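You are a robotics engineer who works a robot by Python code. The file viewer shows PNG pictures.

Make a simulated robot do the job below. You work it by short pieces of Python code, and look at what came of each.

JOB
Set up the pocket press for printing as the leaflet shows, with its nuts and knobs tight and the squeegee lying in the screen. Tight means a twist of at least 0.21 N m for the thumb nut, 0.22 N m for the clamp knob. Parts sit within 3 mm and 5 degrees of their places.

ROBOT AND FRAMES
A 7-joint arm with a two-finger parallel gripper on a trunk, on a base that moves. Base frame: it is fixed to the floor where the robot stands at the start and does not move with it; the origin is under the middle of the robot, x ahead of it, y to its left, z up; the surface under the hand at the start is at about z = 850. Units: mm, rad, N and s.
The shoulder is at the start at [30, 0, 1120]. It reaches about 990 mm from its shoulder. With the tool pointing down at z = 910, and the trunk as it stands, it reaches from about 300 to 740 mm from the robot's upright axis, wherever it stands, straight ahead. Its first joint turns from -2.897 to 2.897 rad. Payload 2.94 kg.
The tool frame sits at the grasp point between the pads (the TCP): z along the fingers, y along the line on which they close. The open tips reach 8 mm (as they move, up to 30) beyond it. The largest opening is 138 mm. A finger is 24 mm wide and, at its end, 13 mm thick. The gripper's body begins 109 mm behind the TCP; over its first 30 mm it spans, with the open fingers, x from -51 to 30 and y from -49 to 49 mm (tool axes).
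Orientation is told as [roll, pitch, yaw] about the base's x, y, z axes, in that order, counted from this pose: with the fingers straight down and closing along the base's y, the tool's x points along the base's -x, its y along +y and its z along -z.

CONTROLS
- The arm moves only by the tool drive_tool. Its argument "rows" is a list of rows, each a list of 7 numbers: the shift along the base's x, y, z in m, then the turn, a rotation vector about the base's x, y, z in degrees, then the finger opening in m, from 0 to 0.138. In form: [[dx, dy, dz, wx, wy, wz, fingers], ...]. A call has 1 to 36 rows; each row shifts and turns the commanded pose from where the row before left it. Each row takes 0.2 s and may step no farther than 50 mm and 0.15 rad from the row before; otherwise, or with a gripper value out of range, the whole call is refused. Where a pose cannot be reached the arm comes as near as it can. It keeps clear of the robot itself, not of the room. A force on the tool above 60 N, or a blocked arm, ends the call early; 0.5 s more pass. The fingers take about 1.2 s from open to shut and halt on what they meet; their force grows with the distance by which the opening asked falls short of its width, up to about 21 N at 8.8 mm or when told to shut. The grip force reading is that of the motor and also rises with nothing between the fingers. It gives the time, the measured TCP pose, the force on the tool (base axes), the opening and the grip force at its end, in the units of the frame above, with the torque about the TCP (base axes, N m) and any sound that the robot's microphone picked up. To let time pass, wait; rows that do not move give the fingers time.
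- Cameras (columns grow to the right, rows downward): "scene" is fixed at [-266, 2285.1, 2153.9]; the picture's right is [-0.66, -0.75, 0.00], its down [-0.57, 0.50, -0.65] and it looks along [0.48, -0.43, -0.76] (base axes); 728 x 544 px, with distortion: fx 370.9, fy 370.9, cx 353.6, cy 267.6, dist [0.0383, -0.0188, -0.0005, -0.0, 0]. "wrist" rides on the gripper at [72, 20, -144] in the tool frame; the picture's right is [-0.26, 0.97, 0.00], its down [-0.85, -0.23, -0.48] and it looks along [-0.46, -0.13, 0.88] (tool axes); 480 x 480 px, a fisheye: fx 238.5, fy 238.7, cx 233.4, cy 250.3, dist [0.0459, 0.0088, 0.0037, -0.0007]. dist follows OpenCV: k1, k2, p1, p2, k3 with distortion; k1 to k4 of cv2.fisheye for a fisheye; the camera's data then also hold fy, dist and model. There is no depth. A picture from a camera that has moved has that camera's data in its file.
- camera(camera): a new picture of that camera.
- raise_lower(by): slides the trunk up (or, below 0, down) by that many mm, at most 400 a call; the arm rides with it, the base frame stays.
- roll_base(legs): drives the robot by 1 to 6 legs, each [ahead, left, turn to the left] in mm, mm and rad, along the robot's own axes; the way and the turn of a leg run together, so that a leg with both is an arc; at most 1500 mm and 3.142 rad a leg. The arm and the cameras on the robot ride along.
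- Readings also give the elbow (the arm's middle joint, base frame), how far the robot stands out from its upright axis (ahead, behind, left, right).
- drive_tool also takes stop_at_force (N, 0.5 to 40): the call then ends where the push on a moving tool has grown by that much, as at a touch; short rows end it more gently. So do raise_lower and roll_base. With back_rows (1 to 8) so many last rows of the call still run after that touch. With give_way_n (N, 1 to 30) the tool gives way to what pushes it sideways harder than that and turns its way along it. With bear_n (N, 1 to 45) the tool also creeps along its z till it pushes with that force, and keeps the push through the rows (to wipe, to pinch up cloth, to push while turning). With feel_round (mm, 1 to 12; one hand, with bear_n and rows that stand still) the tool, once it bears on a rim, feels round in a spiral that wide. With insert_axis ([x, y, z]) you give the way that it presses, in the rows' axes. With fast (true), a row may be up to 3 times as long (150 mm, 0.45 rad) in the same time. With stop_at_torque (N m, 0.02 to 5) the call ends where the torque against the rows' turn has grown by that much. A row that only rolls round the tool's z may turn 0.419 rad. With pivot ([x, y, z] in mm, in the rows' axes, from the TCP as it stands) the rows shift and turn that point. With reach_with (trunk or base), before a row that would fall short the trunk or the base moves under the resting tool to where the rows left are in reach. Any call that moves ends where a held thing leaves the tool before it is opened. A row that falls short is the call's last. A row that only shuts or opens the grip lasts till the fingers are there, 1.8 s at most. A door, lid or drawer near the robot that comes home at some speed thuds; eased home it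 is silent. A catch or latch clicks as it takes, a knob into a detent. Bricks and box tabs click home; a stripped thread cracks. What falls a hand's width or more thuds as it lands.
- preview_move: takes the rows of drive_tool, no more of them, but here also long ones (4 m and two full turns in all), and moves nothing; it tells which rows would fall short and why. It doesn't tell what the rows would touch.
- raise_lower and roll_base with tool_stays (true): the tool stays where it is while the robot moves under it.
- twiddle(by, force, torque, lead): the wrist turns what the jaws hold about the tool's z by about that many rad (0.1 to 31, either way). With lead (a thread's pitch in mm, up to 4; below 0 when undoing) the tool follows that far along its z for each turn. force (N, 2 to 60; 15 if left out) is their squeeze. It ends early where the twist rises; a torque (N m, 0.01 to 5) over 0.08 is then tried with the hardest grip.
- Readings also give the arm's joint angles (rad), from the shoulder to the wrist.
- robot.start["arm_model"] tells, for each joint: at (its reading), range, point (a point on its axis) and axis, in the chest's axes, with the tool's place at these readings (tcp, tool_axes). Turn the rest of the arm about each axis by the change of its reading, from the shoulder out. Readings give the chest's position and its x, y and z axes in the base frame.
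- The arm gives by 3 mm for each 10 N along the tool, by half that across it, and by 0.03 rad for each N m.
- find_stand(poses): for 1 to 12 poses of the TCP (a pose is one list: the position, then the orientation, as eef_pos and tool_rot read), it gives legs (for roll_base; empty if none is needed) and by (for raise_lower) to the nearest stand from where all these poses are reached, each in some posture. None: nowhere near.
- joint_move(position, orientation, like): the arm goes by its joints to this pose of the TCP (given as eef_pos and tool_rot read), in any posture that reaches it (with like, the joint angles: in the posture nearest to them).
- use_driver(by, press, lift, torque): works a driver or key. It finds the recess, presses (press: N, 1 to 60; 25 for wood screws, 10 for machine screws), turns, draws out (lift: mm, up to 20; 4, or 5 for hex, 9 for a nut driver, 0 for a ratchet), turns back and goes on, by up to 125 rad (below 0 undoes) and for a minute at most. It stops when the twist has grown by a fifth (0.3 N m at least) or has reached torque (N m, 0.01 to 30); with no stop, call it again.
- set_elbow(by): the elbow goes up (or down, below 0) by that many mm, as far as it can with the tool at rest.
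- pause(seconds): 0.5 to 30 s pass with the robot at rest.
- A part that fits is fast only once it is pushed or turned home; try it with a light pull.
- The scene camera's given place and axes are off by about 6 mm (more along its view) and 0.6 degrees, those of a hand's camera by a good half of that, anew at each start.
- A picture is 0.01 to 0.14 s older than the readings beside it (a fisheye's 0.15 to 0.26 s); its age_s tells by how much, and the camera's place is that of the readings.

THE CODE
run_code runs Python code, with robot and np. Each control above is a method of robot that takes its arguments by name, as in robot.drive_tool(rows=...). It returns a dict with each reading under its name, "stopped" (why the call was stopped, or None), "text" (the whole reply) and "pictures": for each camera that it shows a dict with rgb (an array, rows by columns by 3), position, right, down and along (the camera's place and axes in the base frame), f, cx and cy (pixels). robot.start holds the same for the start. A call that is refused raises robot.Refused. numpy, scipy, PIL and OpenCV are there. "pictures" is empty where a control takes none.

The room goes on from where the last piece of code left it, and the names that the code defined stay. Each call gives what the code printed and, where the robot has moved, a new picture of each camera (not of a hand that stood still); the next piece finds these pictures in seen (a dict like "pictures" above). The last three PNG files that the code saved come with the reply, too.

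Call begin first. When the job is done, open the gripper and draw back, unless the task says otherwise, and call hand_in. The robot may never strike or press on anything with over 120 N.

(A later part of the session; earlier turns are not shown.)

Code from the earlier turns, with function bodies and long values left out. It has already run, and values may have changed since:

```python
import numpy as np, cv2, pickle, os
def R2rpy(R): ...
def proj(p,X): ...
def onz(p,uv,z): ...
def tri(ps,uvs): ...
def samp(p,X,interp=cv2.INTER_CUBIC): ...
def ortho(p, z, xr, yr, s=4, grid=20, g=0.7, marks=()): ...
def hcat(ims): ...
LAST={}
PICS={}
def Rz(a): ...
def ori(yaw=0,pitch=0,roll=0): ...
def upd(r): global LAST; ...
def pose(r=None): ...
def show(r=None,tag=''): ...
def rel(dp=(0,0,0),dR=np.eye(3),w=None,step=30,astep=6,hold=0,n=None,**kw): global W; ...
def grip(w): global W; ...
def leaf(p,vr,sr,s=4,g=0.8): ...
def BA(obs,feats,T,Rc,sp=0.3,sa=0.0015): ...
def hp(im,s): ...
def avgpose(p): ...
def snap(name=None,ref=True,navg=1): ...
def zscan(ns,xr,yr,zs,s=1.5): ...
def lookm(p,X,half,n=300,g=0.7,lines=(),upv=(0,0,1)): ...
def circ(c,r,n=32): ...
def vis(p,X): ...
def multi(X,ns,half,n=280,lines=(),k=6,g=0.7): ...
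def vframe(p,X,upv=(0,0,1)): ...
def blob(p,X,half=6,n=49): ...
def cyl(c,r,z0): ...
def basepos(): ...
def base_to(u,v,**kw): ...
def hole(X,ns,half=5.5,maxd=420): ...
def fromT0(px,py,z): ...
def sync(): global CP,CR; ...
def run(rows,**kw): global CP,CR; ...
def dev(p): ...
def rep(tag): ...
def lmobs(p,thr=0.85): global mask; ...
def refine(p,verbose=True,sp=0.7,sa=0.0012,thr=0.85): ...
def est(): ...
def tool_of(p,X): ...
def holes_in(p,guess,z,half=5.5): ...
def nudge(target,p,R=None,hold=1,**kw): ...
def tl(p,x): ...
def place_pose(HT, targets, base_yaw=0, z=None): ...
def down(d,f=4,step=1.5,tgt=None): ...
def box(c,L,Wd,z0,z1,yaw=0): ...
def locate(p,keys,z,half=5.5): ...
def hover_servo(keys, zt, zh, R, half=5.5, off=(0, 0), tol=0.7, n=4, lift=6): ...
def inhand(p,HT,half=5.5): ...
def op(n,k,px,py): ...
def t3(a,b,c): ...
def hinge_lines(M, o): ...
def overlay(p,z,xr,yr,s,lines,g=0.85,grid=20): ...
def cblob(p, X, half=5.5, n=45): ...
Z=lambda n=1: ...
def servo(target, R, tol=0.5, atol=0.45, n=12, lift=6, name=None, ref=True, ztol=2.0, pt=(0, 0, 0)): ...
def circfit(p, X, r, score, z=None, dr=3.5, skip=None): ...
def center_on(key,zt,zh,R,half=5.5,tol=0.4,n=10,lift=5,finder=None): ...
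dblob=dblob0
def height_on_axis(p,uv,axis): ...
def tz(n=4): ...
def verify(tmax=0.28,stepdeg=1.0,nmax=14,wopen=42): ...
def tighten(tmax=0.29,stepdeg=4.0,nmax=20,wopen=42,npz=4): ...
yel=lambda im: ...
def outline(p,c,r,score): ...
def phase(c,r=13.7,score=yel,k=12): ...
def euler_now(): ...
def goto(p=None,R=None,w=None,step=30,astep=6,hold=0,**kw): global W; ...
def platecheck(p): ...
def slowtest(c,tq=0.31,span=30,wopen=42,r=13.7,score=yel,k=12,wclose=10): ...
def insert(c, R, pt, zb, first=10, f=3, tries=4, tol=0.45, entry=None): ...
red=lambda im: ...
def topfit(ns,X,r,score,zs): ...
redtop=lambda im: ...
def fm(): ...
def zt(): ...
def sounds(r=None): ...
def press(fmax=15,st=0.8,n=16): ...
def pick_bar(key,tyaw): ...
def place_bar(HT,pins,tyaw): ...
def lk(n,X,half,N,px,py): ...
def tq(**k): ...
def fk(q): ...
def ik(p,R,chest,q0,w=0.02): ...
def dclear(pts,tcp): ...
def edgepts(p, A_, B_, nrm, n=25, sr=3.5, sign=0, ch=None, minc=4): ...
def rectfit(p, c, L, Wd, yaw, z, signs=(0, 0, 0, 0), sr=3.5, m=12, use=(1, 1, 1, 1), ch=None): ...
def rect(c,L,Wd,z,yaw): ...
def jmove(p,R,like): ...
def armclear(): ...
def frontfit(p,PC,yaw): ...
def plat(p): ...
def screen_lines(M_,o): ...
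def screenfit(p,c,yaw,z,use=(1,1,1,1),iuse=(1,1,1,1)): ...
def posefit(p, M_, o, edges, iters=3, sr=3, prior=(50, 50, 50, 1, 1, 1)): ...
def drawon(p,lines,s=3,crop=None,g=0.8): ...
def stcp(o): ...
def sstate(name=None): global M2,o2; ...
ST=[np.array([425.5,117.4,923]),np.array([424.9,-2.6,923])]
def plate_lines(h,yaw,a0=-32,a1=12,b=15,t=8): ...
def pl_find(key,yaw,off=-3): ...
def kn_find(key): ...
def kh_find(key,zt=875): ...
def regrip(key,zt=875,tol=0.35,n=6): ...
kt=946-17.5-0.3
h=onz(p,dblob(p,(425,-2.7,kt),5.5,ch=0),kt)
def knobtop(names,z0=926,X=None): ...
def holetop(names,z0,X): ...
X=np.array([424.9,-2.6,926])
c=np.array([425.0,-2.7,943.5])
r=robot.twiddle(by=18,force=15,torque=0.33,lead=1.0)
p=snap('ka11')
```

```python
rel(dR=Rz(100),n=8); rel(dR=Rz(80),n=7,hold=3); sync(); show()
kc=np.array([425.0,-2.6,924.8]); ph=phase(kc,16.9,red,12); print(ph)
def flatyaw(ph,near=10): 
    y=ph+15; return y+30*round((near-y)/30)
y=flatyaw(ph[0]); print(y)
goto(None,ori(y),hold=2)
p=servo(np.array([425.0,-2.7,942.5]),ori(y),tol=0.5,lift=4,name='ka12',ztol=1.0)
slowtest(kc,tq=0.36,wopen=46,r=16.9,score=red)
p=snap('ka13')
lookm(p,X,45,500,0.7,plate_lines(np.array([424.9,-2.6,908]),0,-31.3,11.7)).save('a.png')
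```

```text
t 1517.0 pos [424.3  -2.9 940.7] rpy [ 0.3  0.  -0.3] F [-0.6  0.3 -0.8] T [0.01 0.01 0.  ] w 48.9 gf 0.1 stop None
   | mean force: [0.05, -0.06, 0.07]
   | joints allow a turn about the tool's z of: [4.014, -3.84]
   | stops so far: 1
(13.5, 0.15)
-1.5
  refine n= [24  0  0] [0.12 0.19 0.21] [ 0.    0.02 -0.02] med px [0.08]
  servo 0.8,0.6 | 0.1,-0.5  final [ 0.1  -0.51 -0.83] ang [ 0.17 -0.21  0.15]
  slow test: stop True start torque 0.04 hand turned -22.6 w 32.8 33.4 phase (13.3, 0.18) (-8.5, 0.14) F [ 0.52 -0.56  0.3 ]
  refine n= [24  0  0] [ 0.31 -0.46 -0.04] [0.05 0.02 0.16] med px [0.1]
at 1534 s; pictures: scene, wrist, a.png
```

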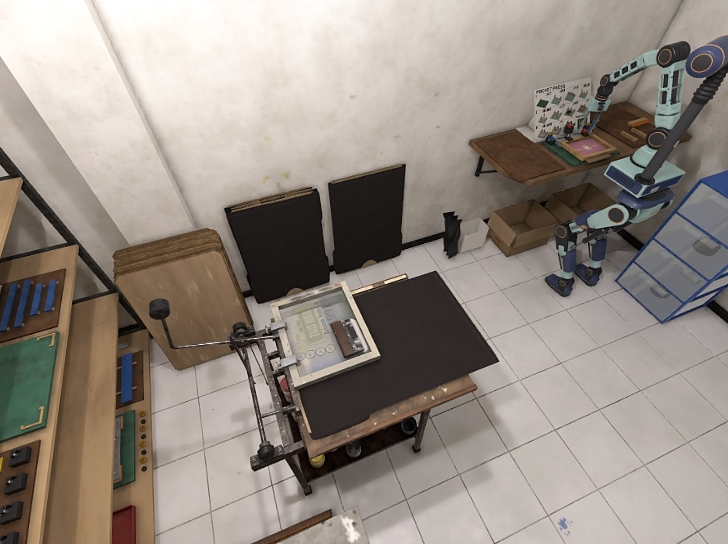

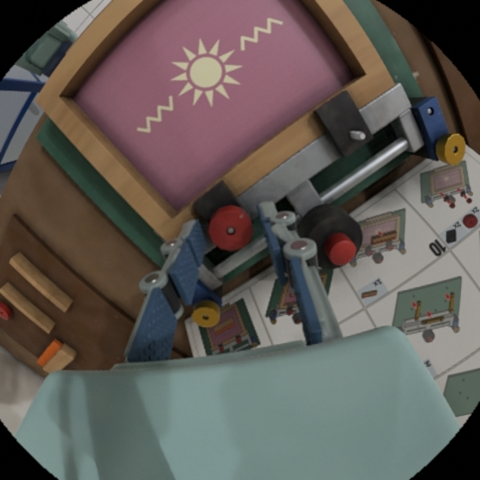

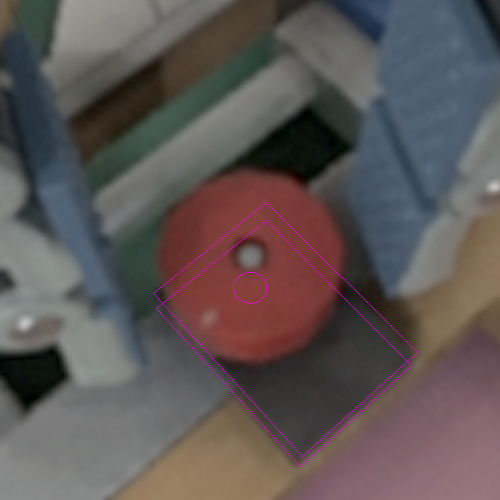

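```python
y=flatyaw(-8.5); goto(None,ori(y),hold=2)
p=servo(np.array([425.0,-2.7,942.5]),ori(y),tol=0.5,lift=4,ztol=1.0)
slowtest(kc,tq=0.30,wopen=46,r=16.9,score=red)
```

```text
refine n= [18  0  0] [1.12 0.01 0.82] [-0.07 -0.05  0.06] med px [0.07]
  servo 0.0,-0.9 | 0.0,0.3 | -0.6,1.1 | 0.8,-0.3 | 0.5,-0.9 | 0.9,0.4 | 0.9,-0.8 | -0.6,-0.3 | 0.3,-0.3  final [ 0.25 -0.27 -0.23] ang [ 0.25 -0.08  0.19]
  slow test: stop True start torque -0.00 hand turned -23.7 w 34.1 31.6 phase (-8.2, 0.12) (-10.7, 0.15) F [-0.32 -0.86  1.4 ]
at 1559 s; pictures: scene, wrist
```

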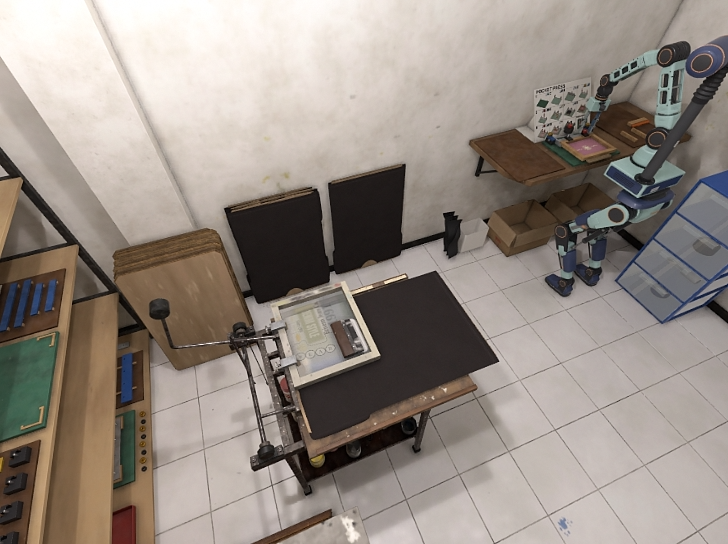

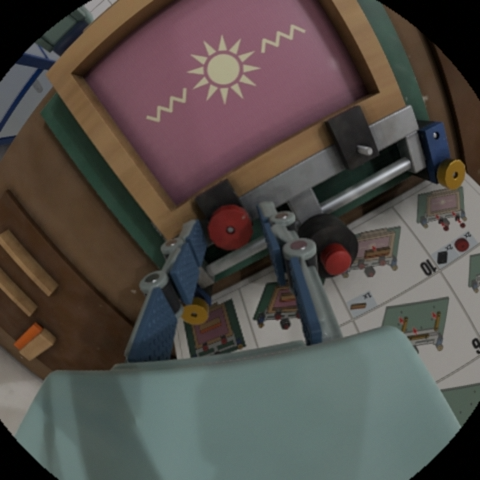

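```python
p=snap('ka14')
def mark(p,c,r=13.5):
    th=np.radians(np.arange(0,360,1.)); v=0
    for rr in(r-1,r,r+1):
        P=np.asarray(c)+np.stack([np.cos(th)*rr,np.sin(th)*rr,0*th],-1); v=v+samp(p,P[None])[0].astype(float)[:,1:].sum(1)
    k=int(np.argmax(np.convolve(np.r_[v[-3:],v,v[:3]],np.ones(7),'valid'))); idx=np.arange(k-12,k+13); w=np.clip(v[idx%360]-np.median(v)-0.3*(v[k]-np.median(v)),0,None)
    return round(float((w*idx).sum()/w.sum()),1)
for n in('ka11','ka12','ka13','ka14'):
    Xc,r=circfit(PICS[n],kc,16.8,redtop); print(n,mark(PICS[n],kc),mark(PICS[n],Xc),outline(PICS[n],kc,16.9,red)[1][12])
hcat([ortho(PICS[n],924.8,(395,455),(-33,27),s=5,grid=1000,g=0.7) for n in('ka11','ka12','ka13','ka14')]).save('a.png')
```

```text
refine n= [24  0  0] [1.03 0.23 0.25] [ 0.01 -0.01  0.04] med px [0.07]
ka11 131.6 135.7 (np.float64(0.11), np.float64(14.2))
ka12 129.6 124.4 (np.float64(0.16), np.float64(13.4))
ka13 108.4 107.3 (np.float64(0.13), np.float64(-9.0))
ka14 105.3 103.4 (np.float64(0.17), np.float64(-10.5))
at 1559 s; pictures: a.png
```

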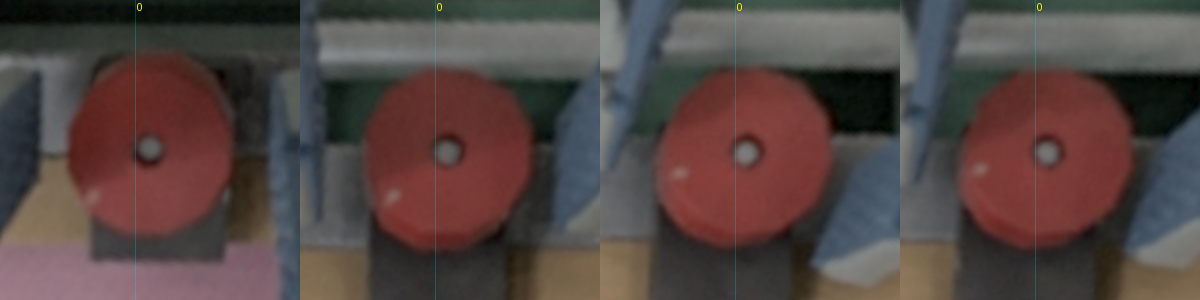

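```python
def slow2(c,tq,span=30,n=36,wopen=46,r=16.9):
    upd(robot.pause(seconds=0.5)); p=refine(snap(ref=False),verbose=False); a=mark(p,c); pa=outline(p,c,r,red)[1][12][1]
    grip(10); rel(hold=2); w0=LAST['gripper_width']; t0=tz(3); y0=np.degrees(R2rpy(pose()[1])[2])
    res=rel(dR=Rz(-span),n=n,stop_at_torque=tq); y1=np.degrees(R2rpy(pose()[1])[2]); T=LAST['ft_torque']; w1=LAST['gripper_width']
    print([l for l in res['text'].split('\n') if 'crack' in l or 'sound' in l or 'heard' in l or 'stopped' in l])
    grip(wopen); upd(robot.pause(seconds=0.5)); p=refine(snap(ref=False),verbose=False); b=mark(p,c); pb=outline(p,c,r,red)[1][12][1]
    print('  tq',tq,'t0 %.2f'%t0,'end T',T,'hand %.1f -> %.1f'%(y0,y1),'w',w0,w1,'mark',a,b,'phase',pa,pb)
slow2(kc,0.30)
```

```text
['stopped in row 3: the torque grew by the amount asked; the commanded pose is now the measured one']
  tq 0.3 t0 -0.02 end T [0.02, -0.04, -0.16] hand -17.5 -> -17.9 w 31.5 31.2 mark 105.3 105.2 phase -11.2 -10.8
at 1565 s; pictures: scene, wrist
```

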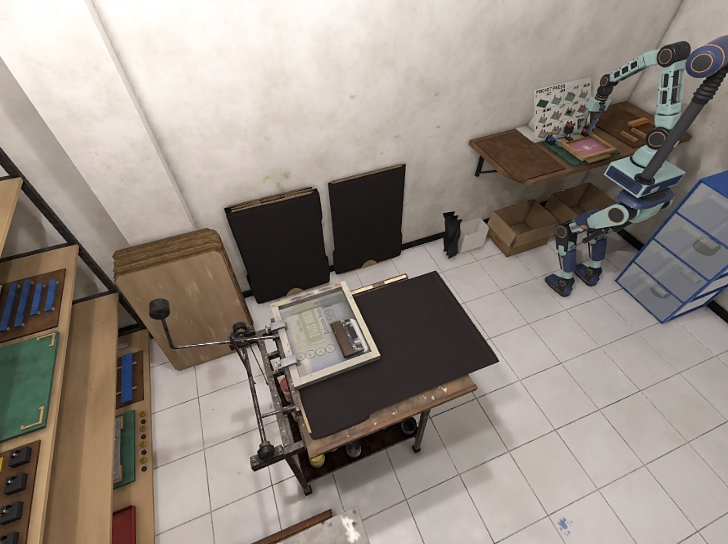

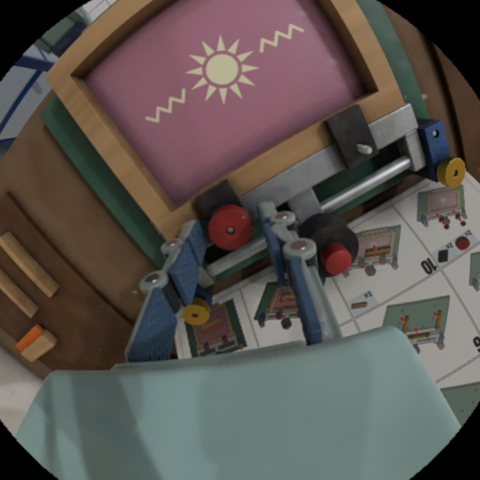

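```python
goto(None,ori(-17),hold=2)
slow2(kc,0.36)
p=snap('ka15'); lookm(p,X,45,500,0.7,plate_lines(np.array([424.9,-2.6,908]),0,-31.3,11.7)).save('a.png')
```

```text
['stopped in row 7: the torque grew by the amount asked; the commanded pose is now the measured one']
  tq 0.36 t0 -0.03 end T [0.0, -0.02, -0.08] hand -17.0 -> -21.3 w 31.5 31.1 mark 105.6 101.8 phase -10.3 -13.9
  refine n= [24  0  0] [ 1.06 -0.09 -0.22] [0.02 0.   0.13] med px [0.08]
at 1573 s; pictures: scene, wrist, a.png
```

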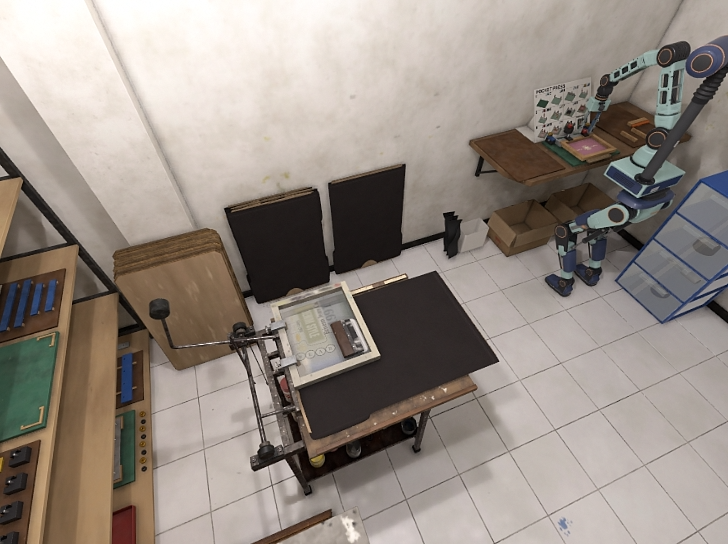

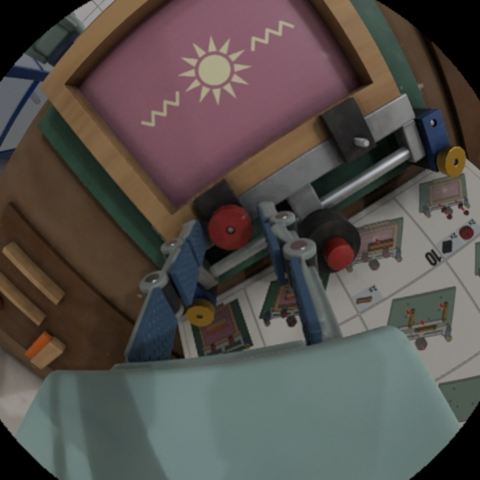

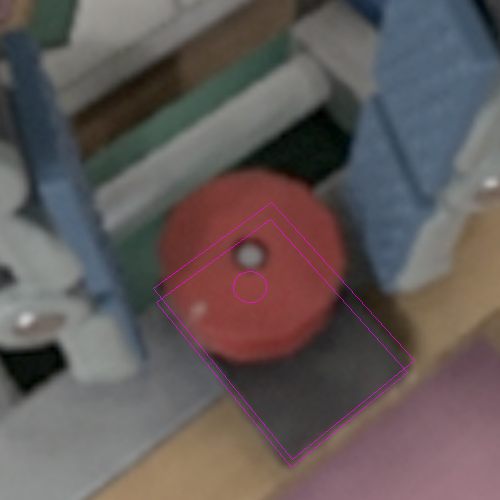

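```python
rel((0,0,25),step=5); goto((None,None,1000),ori(0),w=48,step=15)
goto((340,-300,990),step=30); goto((294,-443,960),step=25); goto((293.8,-443.2,912),step=8,hold=1)
p,c=center_on('knB',875,910,ori(0),tol=0.8,finder=kh_find('knB'))
r,p=down(p['tcp'][2]-894,f=3,step=2)
p,c=center_on('knB',875,893.3,ori(0),tol=0.35,finder=kh_find('knB'),lift=4)
grip(10); rel(hold=2); show()
p,HTk=regrip('knB'); show(); PICS['kb1']=p
lookm(p,tl(p,HTk),35,500,0.7,[circ(tl(p,HTk),17),circ(tl(p,HTk),3)]).save('a.png')
```

```text
centre -0.2,0.8,3.0 | 0.5,-0.1,-0.1
down 15.912265480711767 -> tcp [ 294.65 -444.34  893.53]  F [0.61 0.65 0.  ]  []
  centre 1.0,1.1,0.2 | -1.2,-1.1,1.6 | -1.5,0.0,0.8 | 0.0,-0.5,0.0
 t 1590.5 pos [ 293.7 -442.4  892.4] rpy [-0.1 -0.1 -0.2] F [ 1.3 -0.8 -0.3] T [-0.01  0.01  0.  ] w 32.4 gf 20.9 stop None
   | mean force: [-0.41, -0.03, -0.07]
   | joints allow a turn about the tool's z of: [4.712, -2.618]
   | stops so far: 1
  in hand [ 0.12  0.08 18.2 ] [ 293.84 -442.42  893.2 ]
 t 1590.5 pos [ 293.7 -442.4  892.4] rpy [-0.1 -0.1 -0.2] F [ 1.3 -0.8 -0.3] T [-0.01  0.01  0.  ] w 32.4 gf 20.9 stop None
   | mean force: [-0.41, -0.03, -0.07]
   | joints allow a turn about the tool's z of: [4.712, -2.618]
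   | stops so far: 1
at 1591 s; pictures: scene, wrist, a.png
```

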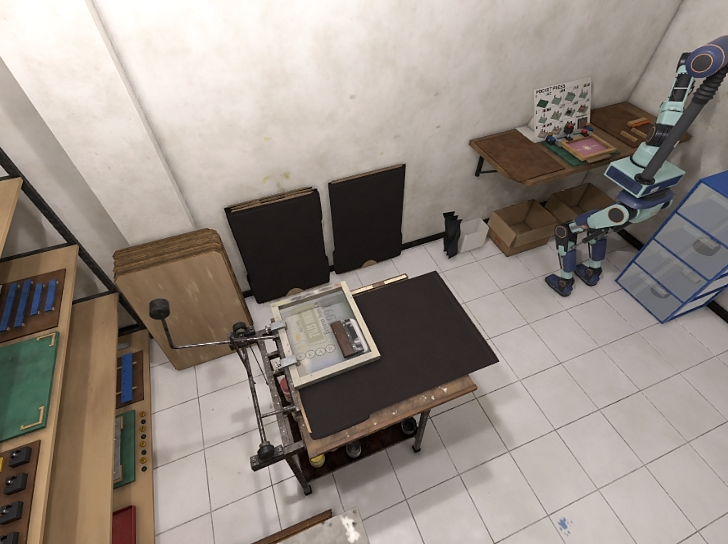

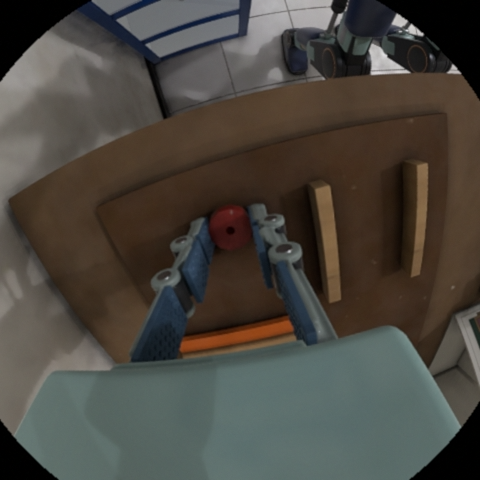

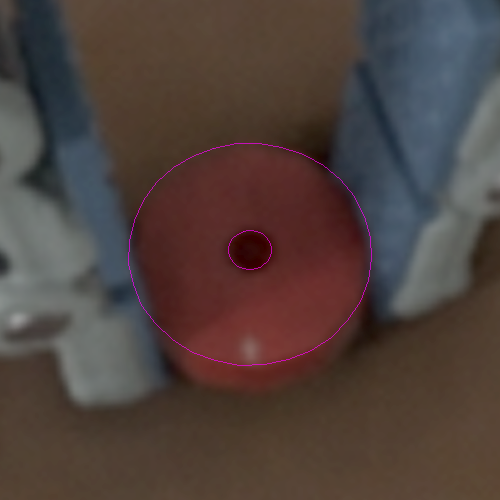

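```python
rel((0,0,30),step=4); goto((None,None,995),step=15)
Rk=ori(70); pt=np.array([HTk[0],HTk[1]*0.5,34.4]); c=ST[0]+(0,0,3.5)-Rk@pt; print(c)
goto((400,-100,995),ori(40),step=25); goto((c[0],c[1],995),Rk,step=25); goto(c+(0,0,6),step=6,hold=2)
p=snap('kb3'); print(tool_of(p,onz(p,dblob(p,tl(p,HTk),5.5,ch=0),tl(p,HTk)[2])))
ok,p=insert(c,Rk,pt,pt[2],first=8,f=3,tries=2,tol=0.45)
print(ok); p=snap('kb4')
lookm(p,tl(p,HTk),45,600,0.7,[circ(ST[0],3)]).save('a.png')
```

```text
[425.58 117.5  960.9 ]
  refine n= [32  0  0] [ 0.35  0.83 -0.93] [ 0.04 -0.02  0.05] med px [0.12]
[ 0.26  0.11 18.2 ]
  refine n= [32  0  0] [ 0.35  0.83 -0.93] [ 0.03 -0.02  0.05] med px [0.12]
  servo 0.8,0.7 | -0.6,0.1 | 0.8,-0.5 | -0.4,-0.1  final [-0.4  -0.09  0.75] ang [ 0.1  -0.23  0.06]
down 8 -> tcp [425.86 117.24 953.72] lat err [-0.28  0.26] F [-2.03  1.49  0.7 ]  []
  bottom at 919.3
True
  refine n= [29  0  0] [ 0.04 -0.7   1.38] [0.02 0.01 0.02] med px [0.16]
at 1606 s; pictures: scene, wrist, a.png
```

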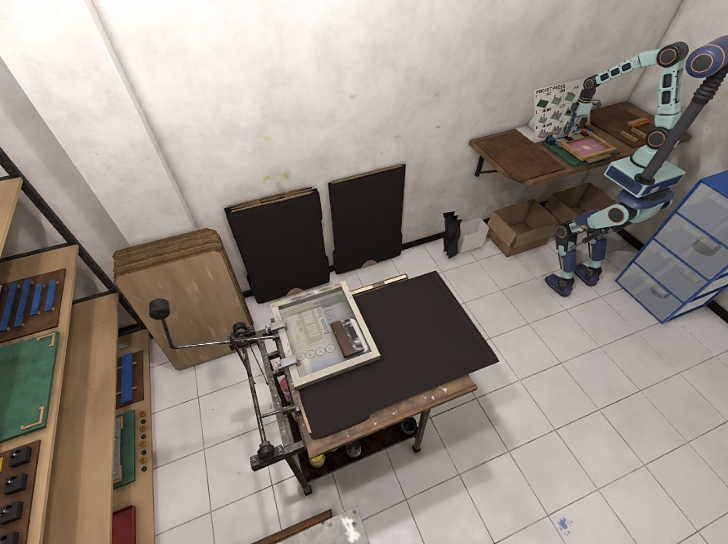

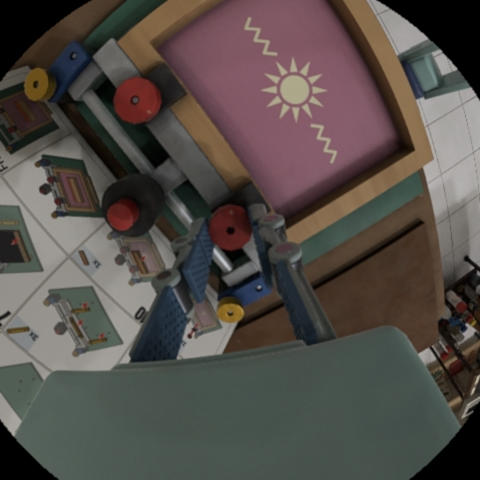

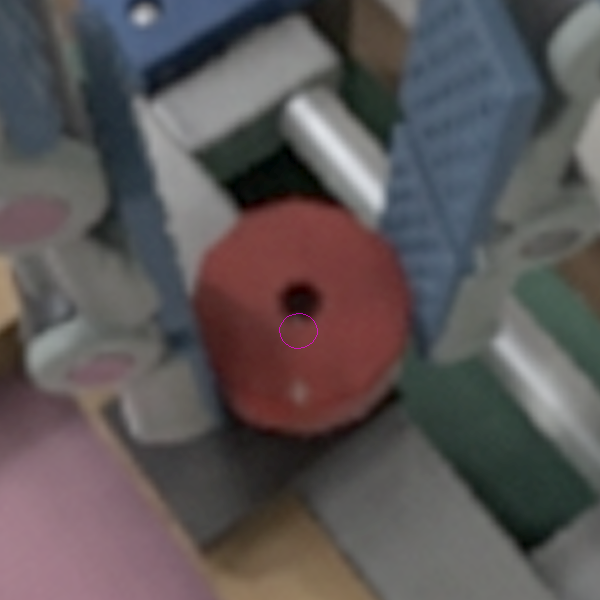

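```python
f=fm(); print(f); rel((np.clip(f[0]*0.3,-.7,.7),np.clip(f[1]*0.3,-.7,.7),0),n=1,hold=1); print(fm())
r,p=down(3,f=4,step=1.0,tgt=c); print('bottom',p['tcp'][2]-pt[2],fm())
for k in range(2):
    if p['tcp'][2]-pt[2]>913.8:
        r,p=down(p['tcp'][2]-pt[2]-910,f=4,step=0.8,tgt=c); print('bottom',p['tcp'][2]-pt[2],fm())
zb=p['tcp'][2]-pt[2]
if 911<zb<=913.8:
    f=fm(); rel((np.clip(f[0]*0.2,-.5,.5),np.clip(f[1]*0.2,-.5,.5),0),n=1,hold=1)
    r=rel(dR=Rz(-160),n=20,bear_n=3,stop_at_torque=0.15); show()
    upd(robot.pause(seconds=0.5)); sync(); p=snap('kb6'); print(p['tcp'],p['tcp'][2]-pt[2])
hB=np.array([425.5,117.4,908])
lookm(p,tl(p,HTk),60,600,0.7,plate_lines(hB,0,-31.3,11.7)).save('a.png')
```

```text
[-1.89  0.93  0.18]
[-1.78  0.32  0.22]
down 3 -> tcp [425.87 117.53 950.2 ] lat err [-0.29 -0.03] F [-0.89  0.1   1.3 ]  []
bottom 915.7973836264575 [-0.53  0.19  0.28]
down 5.797383626457531 -> tcp [425.36 117.66 947.17] lat err [ 0.22 -0.17] F [-0.01  0.32  1.3 ] STOP []
bottom 912.7745162312458 [-0.67  0.4   0.85]
 t 1618.4 pos [425.9 116.7 947.9] rpy [ -0.2   0.  -90.1] F [-1.6 -3.3  2.9] T [-0.04  0.01  0.01] w 31.6 gf 20.6 stop None
   | joints allow a turn about the tool's z of: [2.094, -5.76]
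   | stops so far: 1
  refine n= [38  2  0] [-0.17  1.02 -0.97] [ 0.01 -0.1   0.04] med px [0.17, 0.19]
[425.19 118.12 946.26] 911.8575976281925
at 1619 s; pictures: scene, wrist, a.png
```

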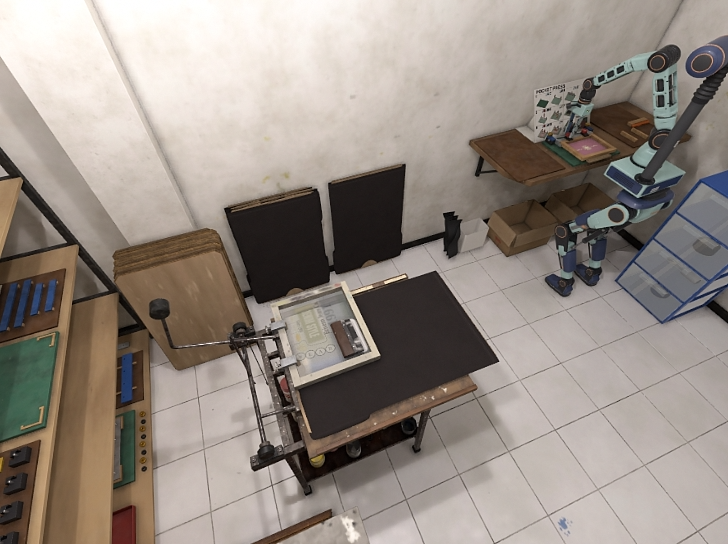

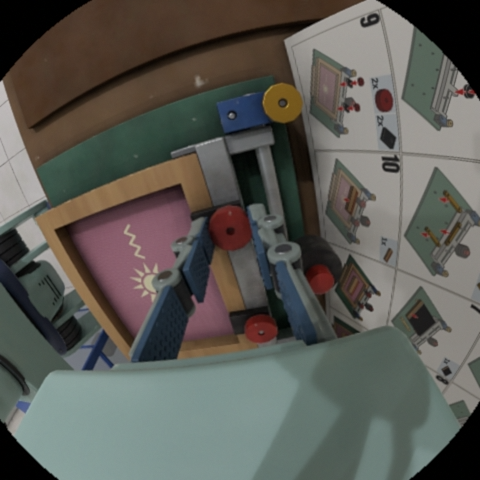

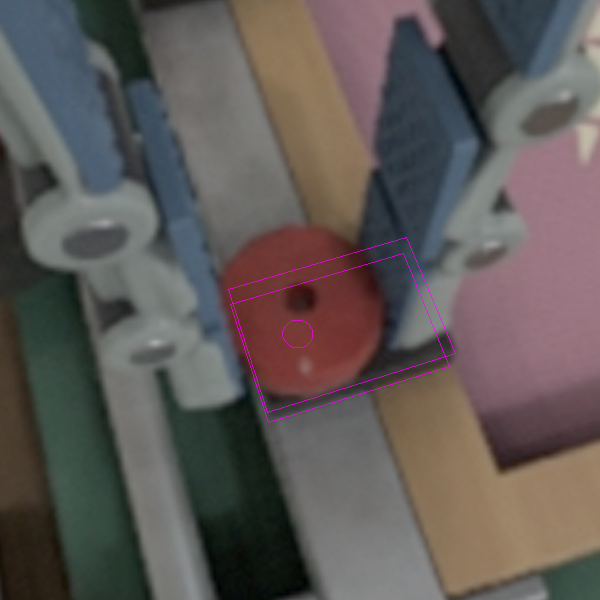

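```python
grip(44); goto(None,ori(0),astep=12,hold=3)
c=np.array([425.5,117.4,946.0]); p=servo(c,ori(0),tol=0.5,lift=4,name='kb7',ztol=1.2)
r=robot.twiddle(by=14,force=15,torque=0.30,lead=1.0); upd(r); print(r['text'][-200:]); sync(); W=LAST['gripper_width']; show()
upd(robot.pause(seconds=0.5)); p=snap('kb8'); print(LAST['joint angles'] if 'joint angles' in LAST else [l for l in LAST['text'].split('\n') if 'joint' in l])
XB=np.array([425.5,117.4,926]); lookm(p,XB,45,500,0.7,plate_lines(hB,0,-31.3,11.7)).save('a.png')
```

```text
refine n= [16  1  0] [ 0.74  0.06 -0.56] [-0.02  0.01  0.09] med px [0.08, 0.04]
  servo 0.5,-1.5 | -0.6,0.3 | -0.9,0.5 | -0.1,1.4 | 0.4,0.0  final [0.4  0.03 0.  ] ang [0.12 0.17 0.13]
s out: [504.0, 283.0, 283.0, 283.0]
chest position: [-18.9, 27.2, 1117.2]
chest axes: [[0.9466, -0.3223, 0.0], [0.3223, 0.9466, 0.0], [0.0, 0.0, 1.0]]
stops so far: 1
fingers rolled: 13.998
strokes: 6
 t 1673.8 pos [424.5 117.8 943.1] rpy [  0.7  -0.1 -82.7] F [ 0.7 -0.4  0. ] T [0.01 0.01 0.01] w 47.5 gf 0.1 stop None
   | mean force: [0.0, 0.2, -0.17]
   | stops so far: 1
   | fingers rolled: 13.998
   | strokes: 6
  refine n= [31  2  0] [ 0.26  0.14 -0.11] [-0.05 -0.08 -0.01] med px [0.13, 0.1]
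[-0.642, 0.412, -0.517, 1.998, 0.278, 0.789, 1.431]
at 1674 s; pictures: scene, wrist, a.png
```

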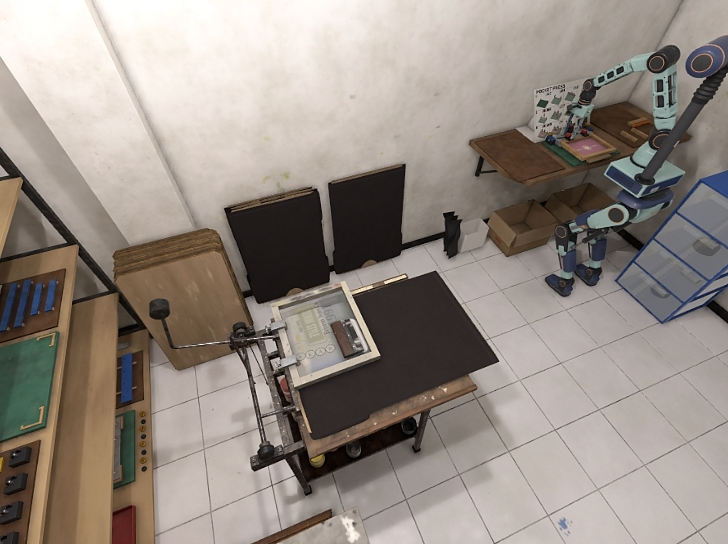

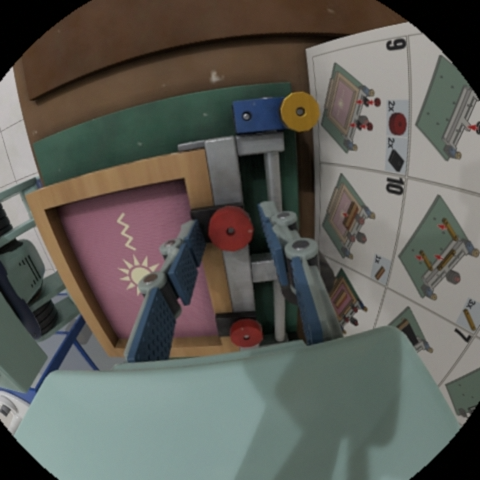

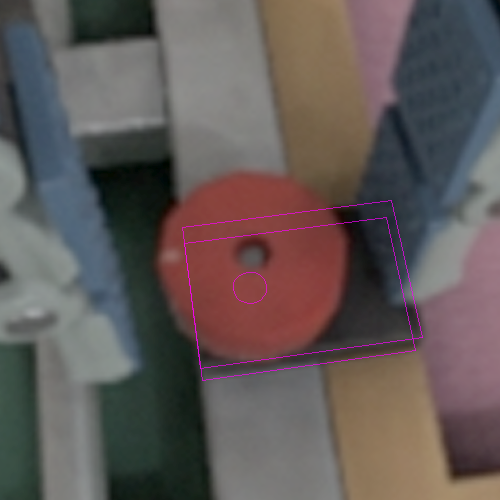

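```python
goto(None,ori(0),astep=12,hold=3)
c=np.array([425.5,117.4,943.5]); p=servo(c,ori(0),tol=0.5,lift=4,name='kb10',ztol=1.0)
r=robot.twiddle(by=18,force=15,torque=0.33,lead=1.0); upd(r); print(r['text'][-200:]); sync(); W=LAST['gripper_width']; show()
upd(robot.pause(seconds=0.5)); p=snap('kb11'); print(LAST['joint angles'])
lookm(p,XB,45,500,0.7,plate_lines(hB,0,-31.3,11.7)).save('a.png')
```

```text
refine n= [16  1  0] [0.67 1.09 0.39] [-0.06 -0.02  0.13] med px [0.05, 0.12]
  servo 0.3,-0.0  final [ 0.31 -0.05  0.54] ang [ 0.05  0.11 -0.23]
1117.2]
chest axes: [[0.9466, -0.3223, 0.0], [0.3223, 0.9466, 0.0], [0.0, 0.0, 1.0]]
stops so far: 1
fingers rolled: 8.901
strokes: 5
stopped: it turns too hard, or the strokes slip, at about 0.26 N m
 t 1711.9 pos [424.3 118.2 942.5] rpy [  -0.2    0.1 -160.2] F [ 0.4  0.6 -0.6] T [-0.02 -0.02  0.01] w 49.2 gf 0.1 stop it turns too hard, or the strokes slip, at about 0.26 N m
   | mean force: [0.01, 0.09, -0.17]
   | stops so far: 1
   | fingers rolled: 8.901
   | strokes: 5
   | stopped: it turns too hard, or the strokes slip, at about 0.26 N m
  refine n= [29  0  0] [ 0.69  0.37 -1.38] [ 0.03  0.01 -0.07] med px [0.15]
[-0.876, 0.504, -0.822, 1.99, 0.494, 0.853, 2.597]
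at 1712 s; pictures: scene, wrist, a.png
```

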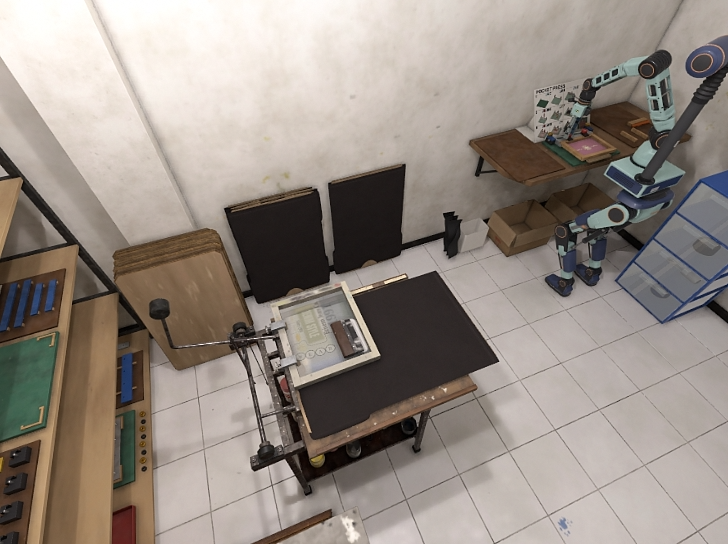

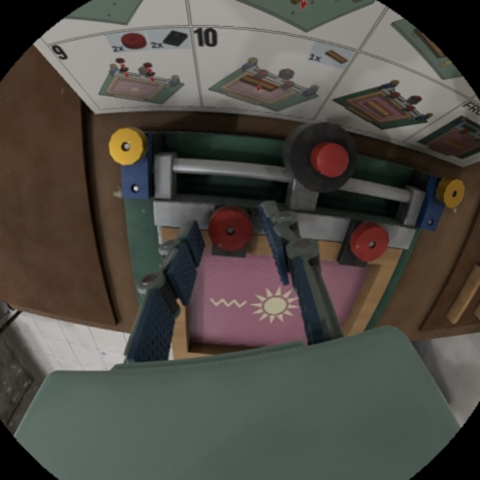

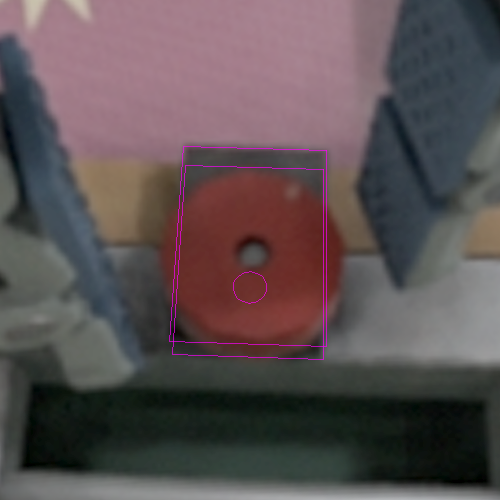

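```python
rel(dR=Rz(80),n=7); rel(dR=Rz(80),n=7,hold=3); sync()
kb=np.array([425.5,117.4,924.8]); upd(robot.pause(seconds=0.5)); p=snap('kb12'); m=mark(p,kb); print(m)
def yawfor(m,near=10):
    y=m-92; return y+30*round((near-y)/30)
y=yawfor(m); print(y)
goto(None,ori(y),hold=2)
p=servo(np.array([425.5,117.4,942.5]),ori(y),tol=0.5,lift=4,ztol=1.0)
slow2(kb,0.36)
p=snap('kb13'); lookm(p,XB,45,500,0.7,plate_lines(hB,0,-31.3,11.7)).save('a.png')
```

```text
refine n= [16  1  0] [-0.25  0.07 -0.24] [-0.01  0.01  0.04] med px [0.07, 0.12]
150.5
-1.5
  refine n= [14  1  0] [ 0.12  0.51 -1.11] [-0.    0.01  0.01] med px [0.05, 0.08]
  servo 0.2,-0.6 | 1.0,0.9 | -0.2,-0.1  final [-0.16 -0.11  0.98] ang [ 0.11 -0.09  0.05]
[]
  tq 0.36 t0 -0.01 end T [0.0, -0.01, 0.24] hand -1.6 -> -30.9 w 33.5 31.5 mark 150.8 136.0 phase 6.8 -8.3
  refine n= [19  2  0] [ 0.2   0.04 -0.1 ] [-0.    0.06 -0.01] med px [0.09, 0.19]
at 1736 s; pictures: scene, wrist, a.png
```

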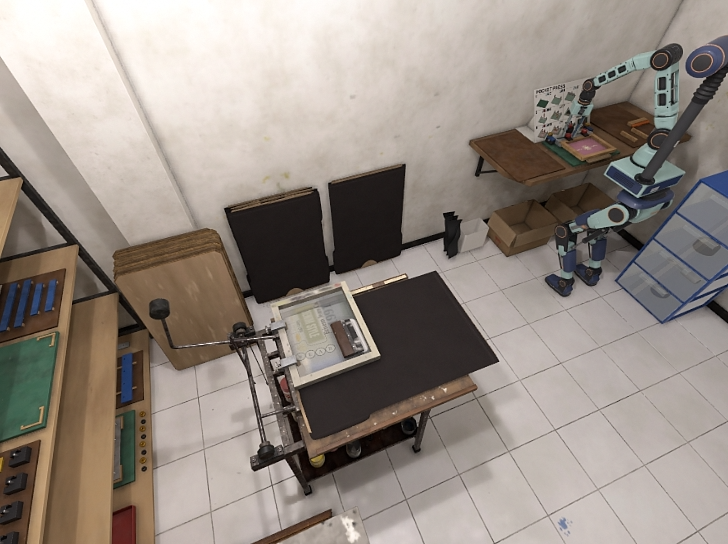

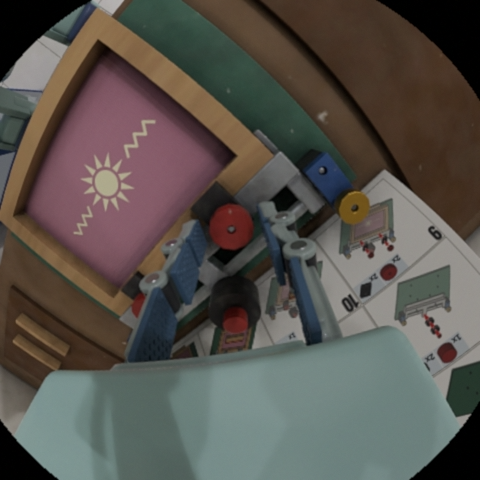

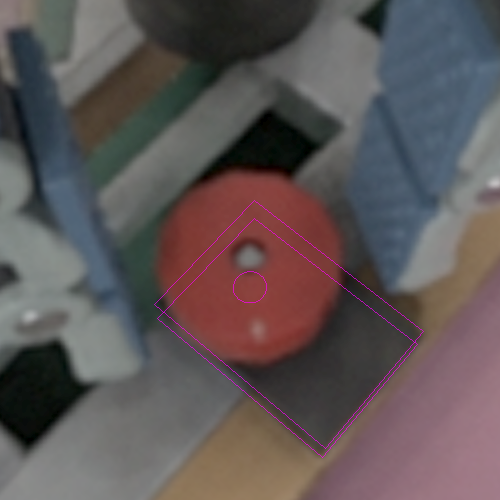

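```python
goto(None,ori(14.5),hold=2)
p=servo(np.array([425.5,117.4,942.5]),ori(14.5),tol=0.5,lift=4,ztol=1.0)
slow2(kb,0.36)
```

```text
refine n= [24  1  0] [0.13 0.8  0.55] [ 0.04 -0.06 -0.07] med px [0.07, 0.35]
  servo -0.2,0.1  final [-0.15  0.12  0.95] ang [-0.16 -0.07 -0.43]
['stopped in row 30: the torque grew by the amount asked; the commanded pose is now the measured one']
  tq 0.36 t0 -0.03 end T [-0.01, -0.02, -0.08] hand 14.8 -> -8.3 w 31.7 31.7 mark 136.1 115.2 phase -9.0 0.5
at 1753 s; pictures: scene, wrist
```

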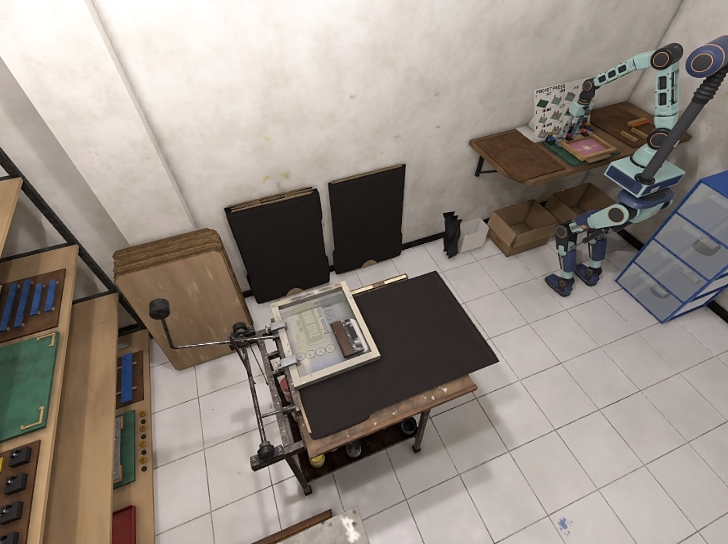

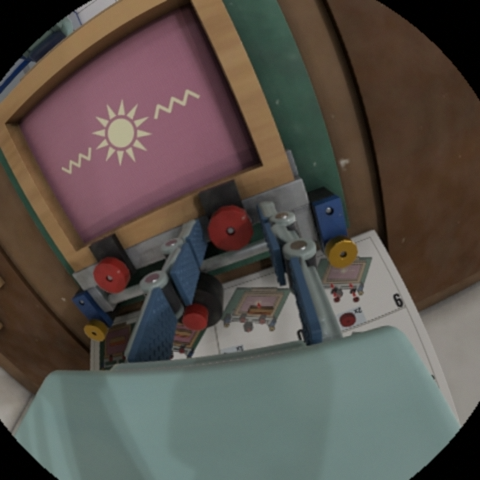

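```python
goto(None,ori(-7),hold=2)
slow2(kb,0.36)
y=np.degrees(euler_now()[2]); goto(None,ori(y+0.7),hold=2)
slow2(kb,0.30)
p=snap('kb14'); lookm(p,XB,45,500,0.7,plate_lines(hB,0,-31.3,11.7)).save('a.png')
```

```text
['stopped in row 4: the torque grew by the amount asked; the commanded pose is now the measured one']
  tq 0.36 t0 -0.01 end T [-0.02, -0.05, -0.02] hand -6.8 -> -8.6 w 31.4 31.2 mark 114.8 114.3 phase 0.5 -0.4
['stopped in row 4: the torque grew by the amount asked; the commanded pose is now the measured one']
  tq 0.3 t0 -0.01 end T [0.04, -0.05, -0.09] hand -7.8 -> -8.6 w 31.5 31.5 mark 113.7 113.7 phase -1.2 -1.7
  refine n= [13  1  0] [-0.05  0.25 -0.56] [-0.    0.01  0.08] med px [0.04, 0.23]
at 1766 s; pictures: scene, wrist, a.png
```

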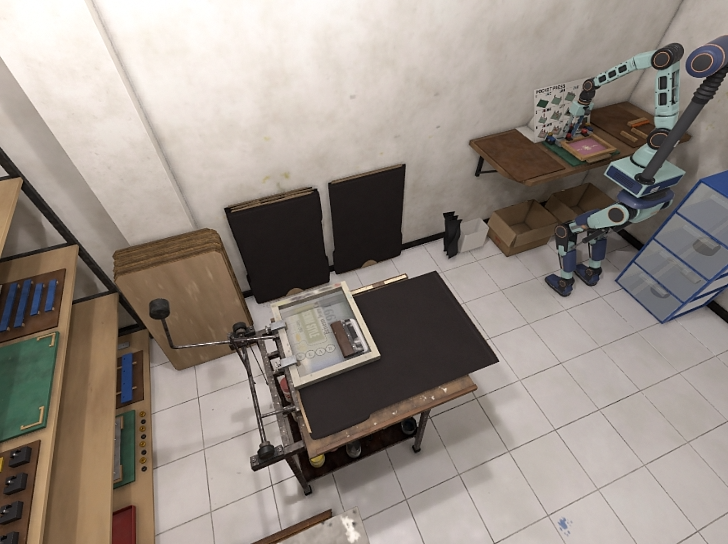

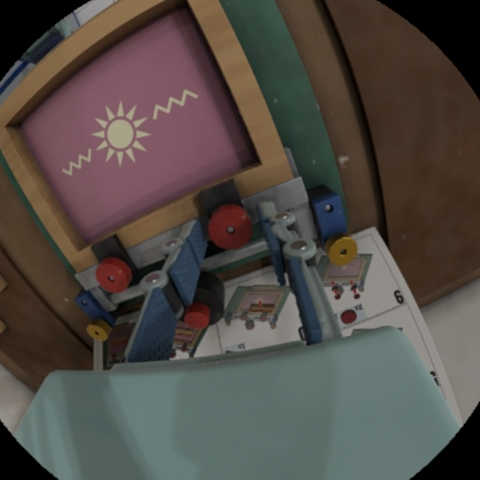

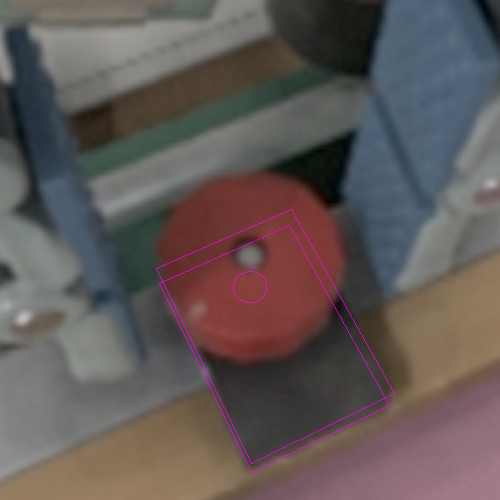

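```python
rel((0,0,25),step=5); goto((400,60,1010),ori(0),w=100,step=15,hold=2)
print([ (k,np.round(PICS[k]['position'])) for k in PICS if k.startswith('L')])
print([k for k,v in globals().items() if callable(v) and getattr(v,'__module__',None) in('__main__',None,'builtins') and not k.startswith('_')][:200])
```

```text
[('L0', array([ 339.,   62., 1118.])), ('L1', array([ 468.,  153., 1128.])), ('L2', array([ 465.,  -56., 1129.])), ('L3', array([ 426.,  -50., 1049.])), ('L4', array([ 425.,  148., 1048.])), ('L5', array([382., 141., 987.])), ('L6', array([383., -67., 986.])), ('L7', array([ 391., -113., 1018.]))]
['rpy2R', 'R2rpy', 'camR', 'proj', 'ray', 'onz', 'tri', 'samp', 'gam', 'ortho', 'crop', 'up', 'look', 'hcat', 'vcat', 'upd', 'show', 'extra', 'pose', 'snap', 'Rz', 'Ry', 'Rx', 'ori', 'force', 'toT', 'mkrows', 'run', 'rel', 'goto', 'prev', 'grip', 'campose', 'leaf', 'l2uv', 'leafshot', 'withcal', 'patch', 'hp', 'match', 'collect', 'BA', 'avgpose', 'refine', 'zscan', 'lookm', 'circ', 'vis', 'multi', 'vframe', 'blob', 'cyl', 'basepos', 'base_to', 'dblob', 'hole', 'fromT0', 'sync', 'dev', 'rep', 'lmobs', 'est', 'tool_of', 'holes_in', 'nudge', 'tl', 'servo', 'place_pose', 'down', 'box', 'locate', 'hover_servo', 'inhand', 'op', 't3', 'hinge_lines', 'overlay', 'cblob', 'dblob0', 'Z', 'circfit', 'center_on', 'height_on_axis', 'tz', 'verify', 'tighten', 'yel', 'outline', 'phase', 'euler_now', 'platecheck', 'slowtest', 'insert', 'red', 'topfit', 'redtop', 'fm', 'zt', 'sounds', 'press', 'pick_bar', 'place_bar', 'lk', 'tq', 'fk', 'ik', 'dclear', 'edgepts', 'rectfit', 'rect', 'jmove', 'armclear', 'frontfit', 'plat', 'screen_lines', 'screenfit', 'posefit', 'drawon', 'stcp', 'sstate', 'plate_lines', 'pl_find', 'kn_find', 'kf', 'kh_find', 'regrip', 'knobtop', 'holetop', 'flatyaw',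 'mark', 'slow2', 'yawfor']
at 1769 s; pictures: scene, wrist
```

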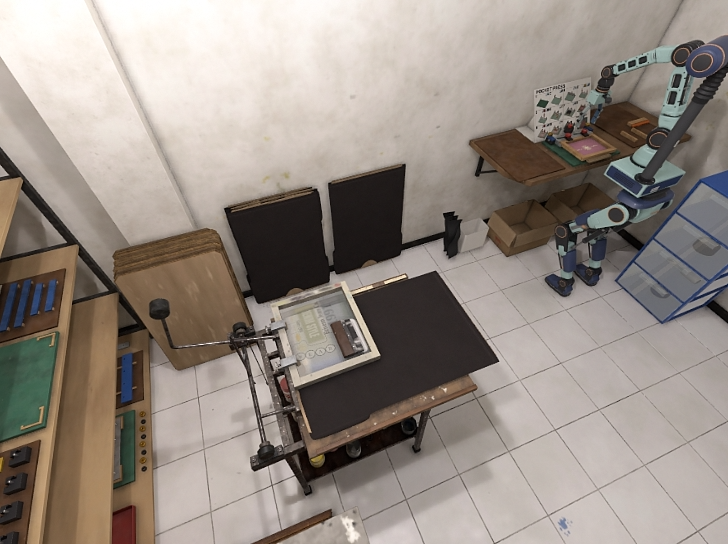

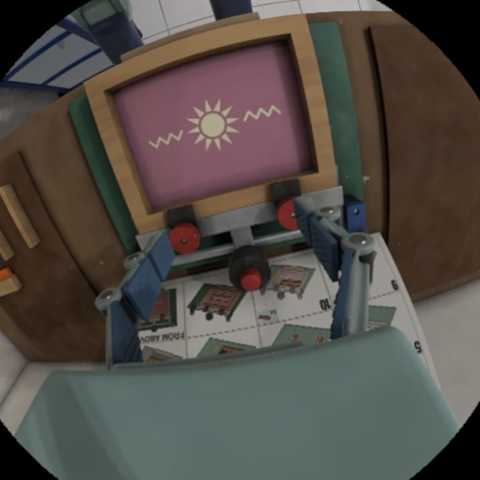

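```python
a=leaf(PICS['L7'],(-170,-50),(0,120),s=9,g=0.7); a.save('a.png')
b=leaf(PICS['L6'],(-70,160),(0,120),s=6,g=0.7); b.save('b.png')
```

```text
at 1769 s; pictures: a.png, b.png
```

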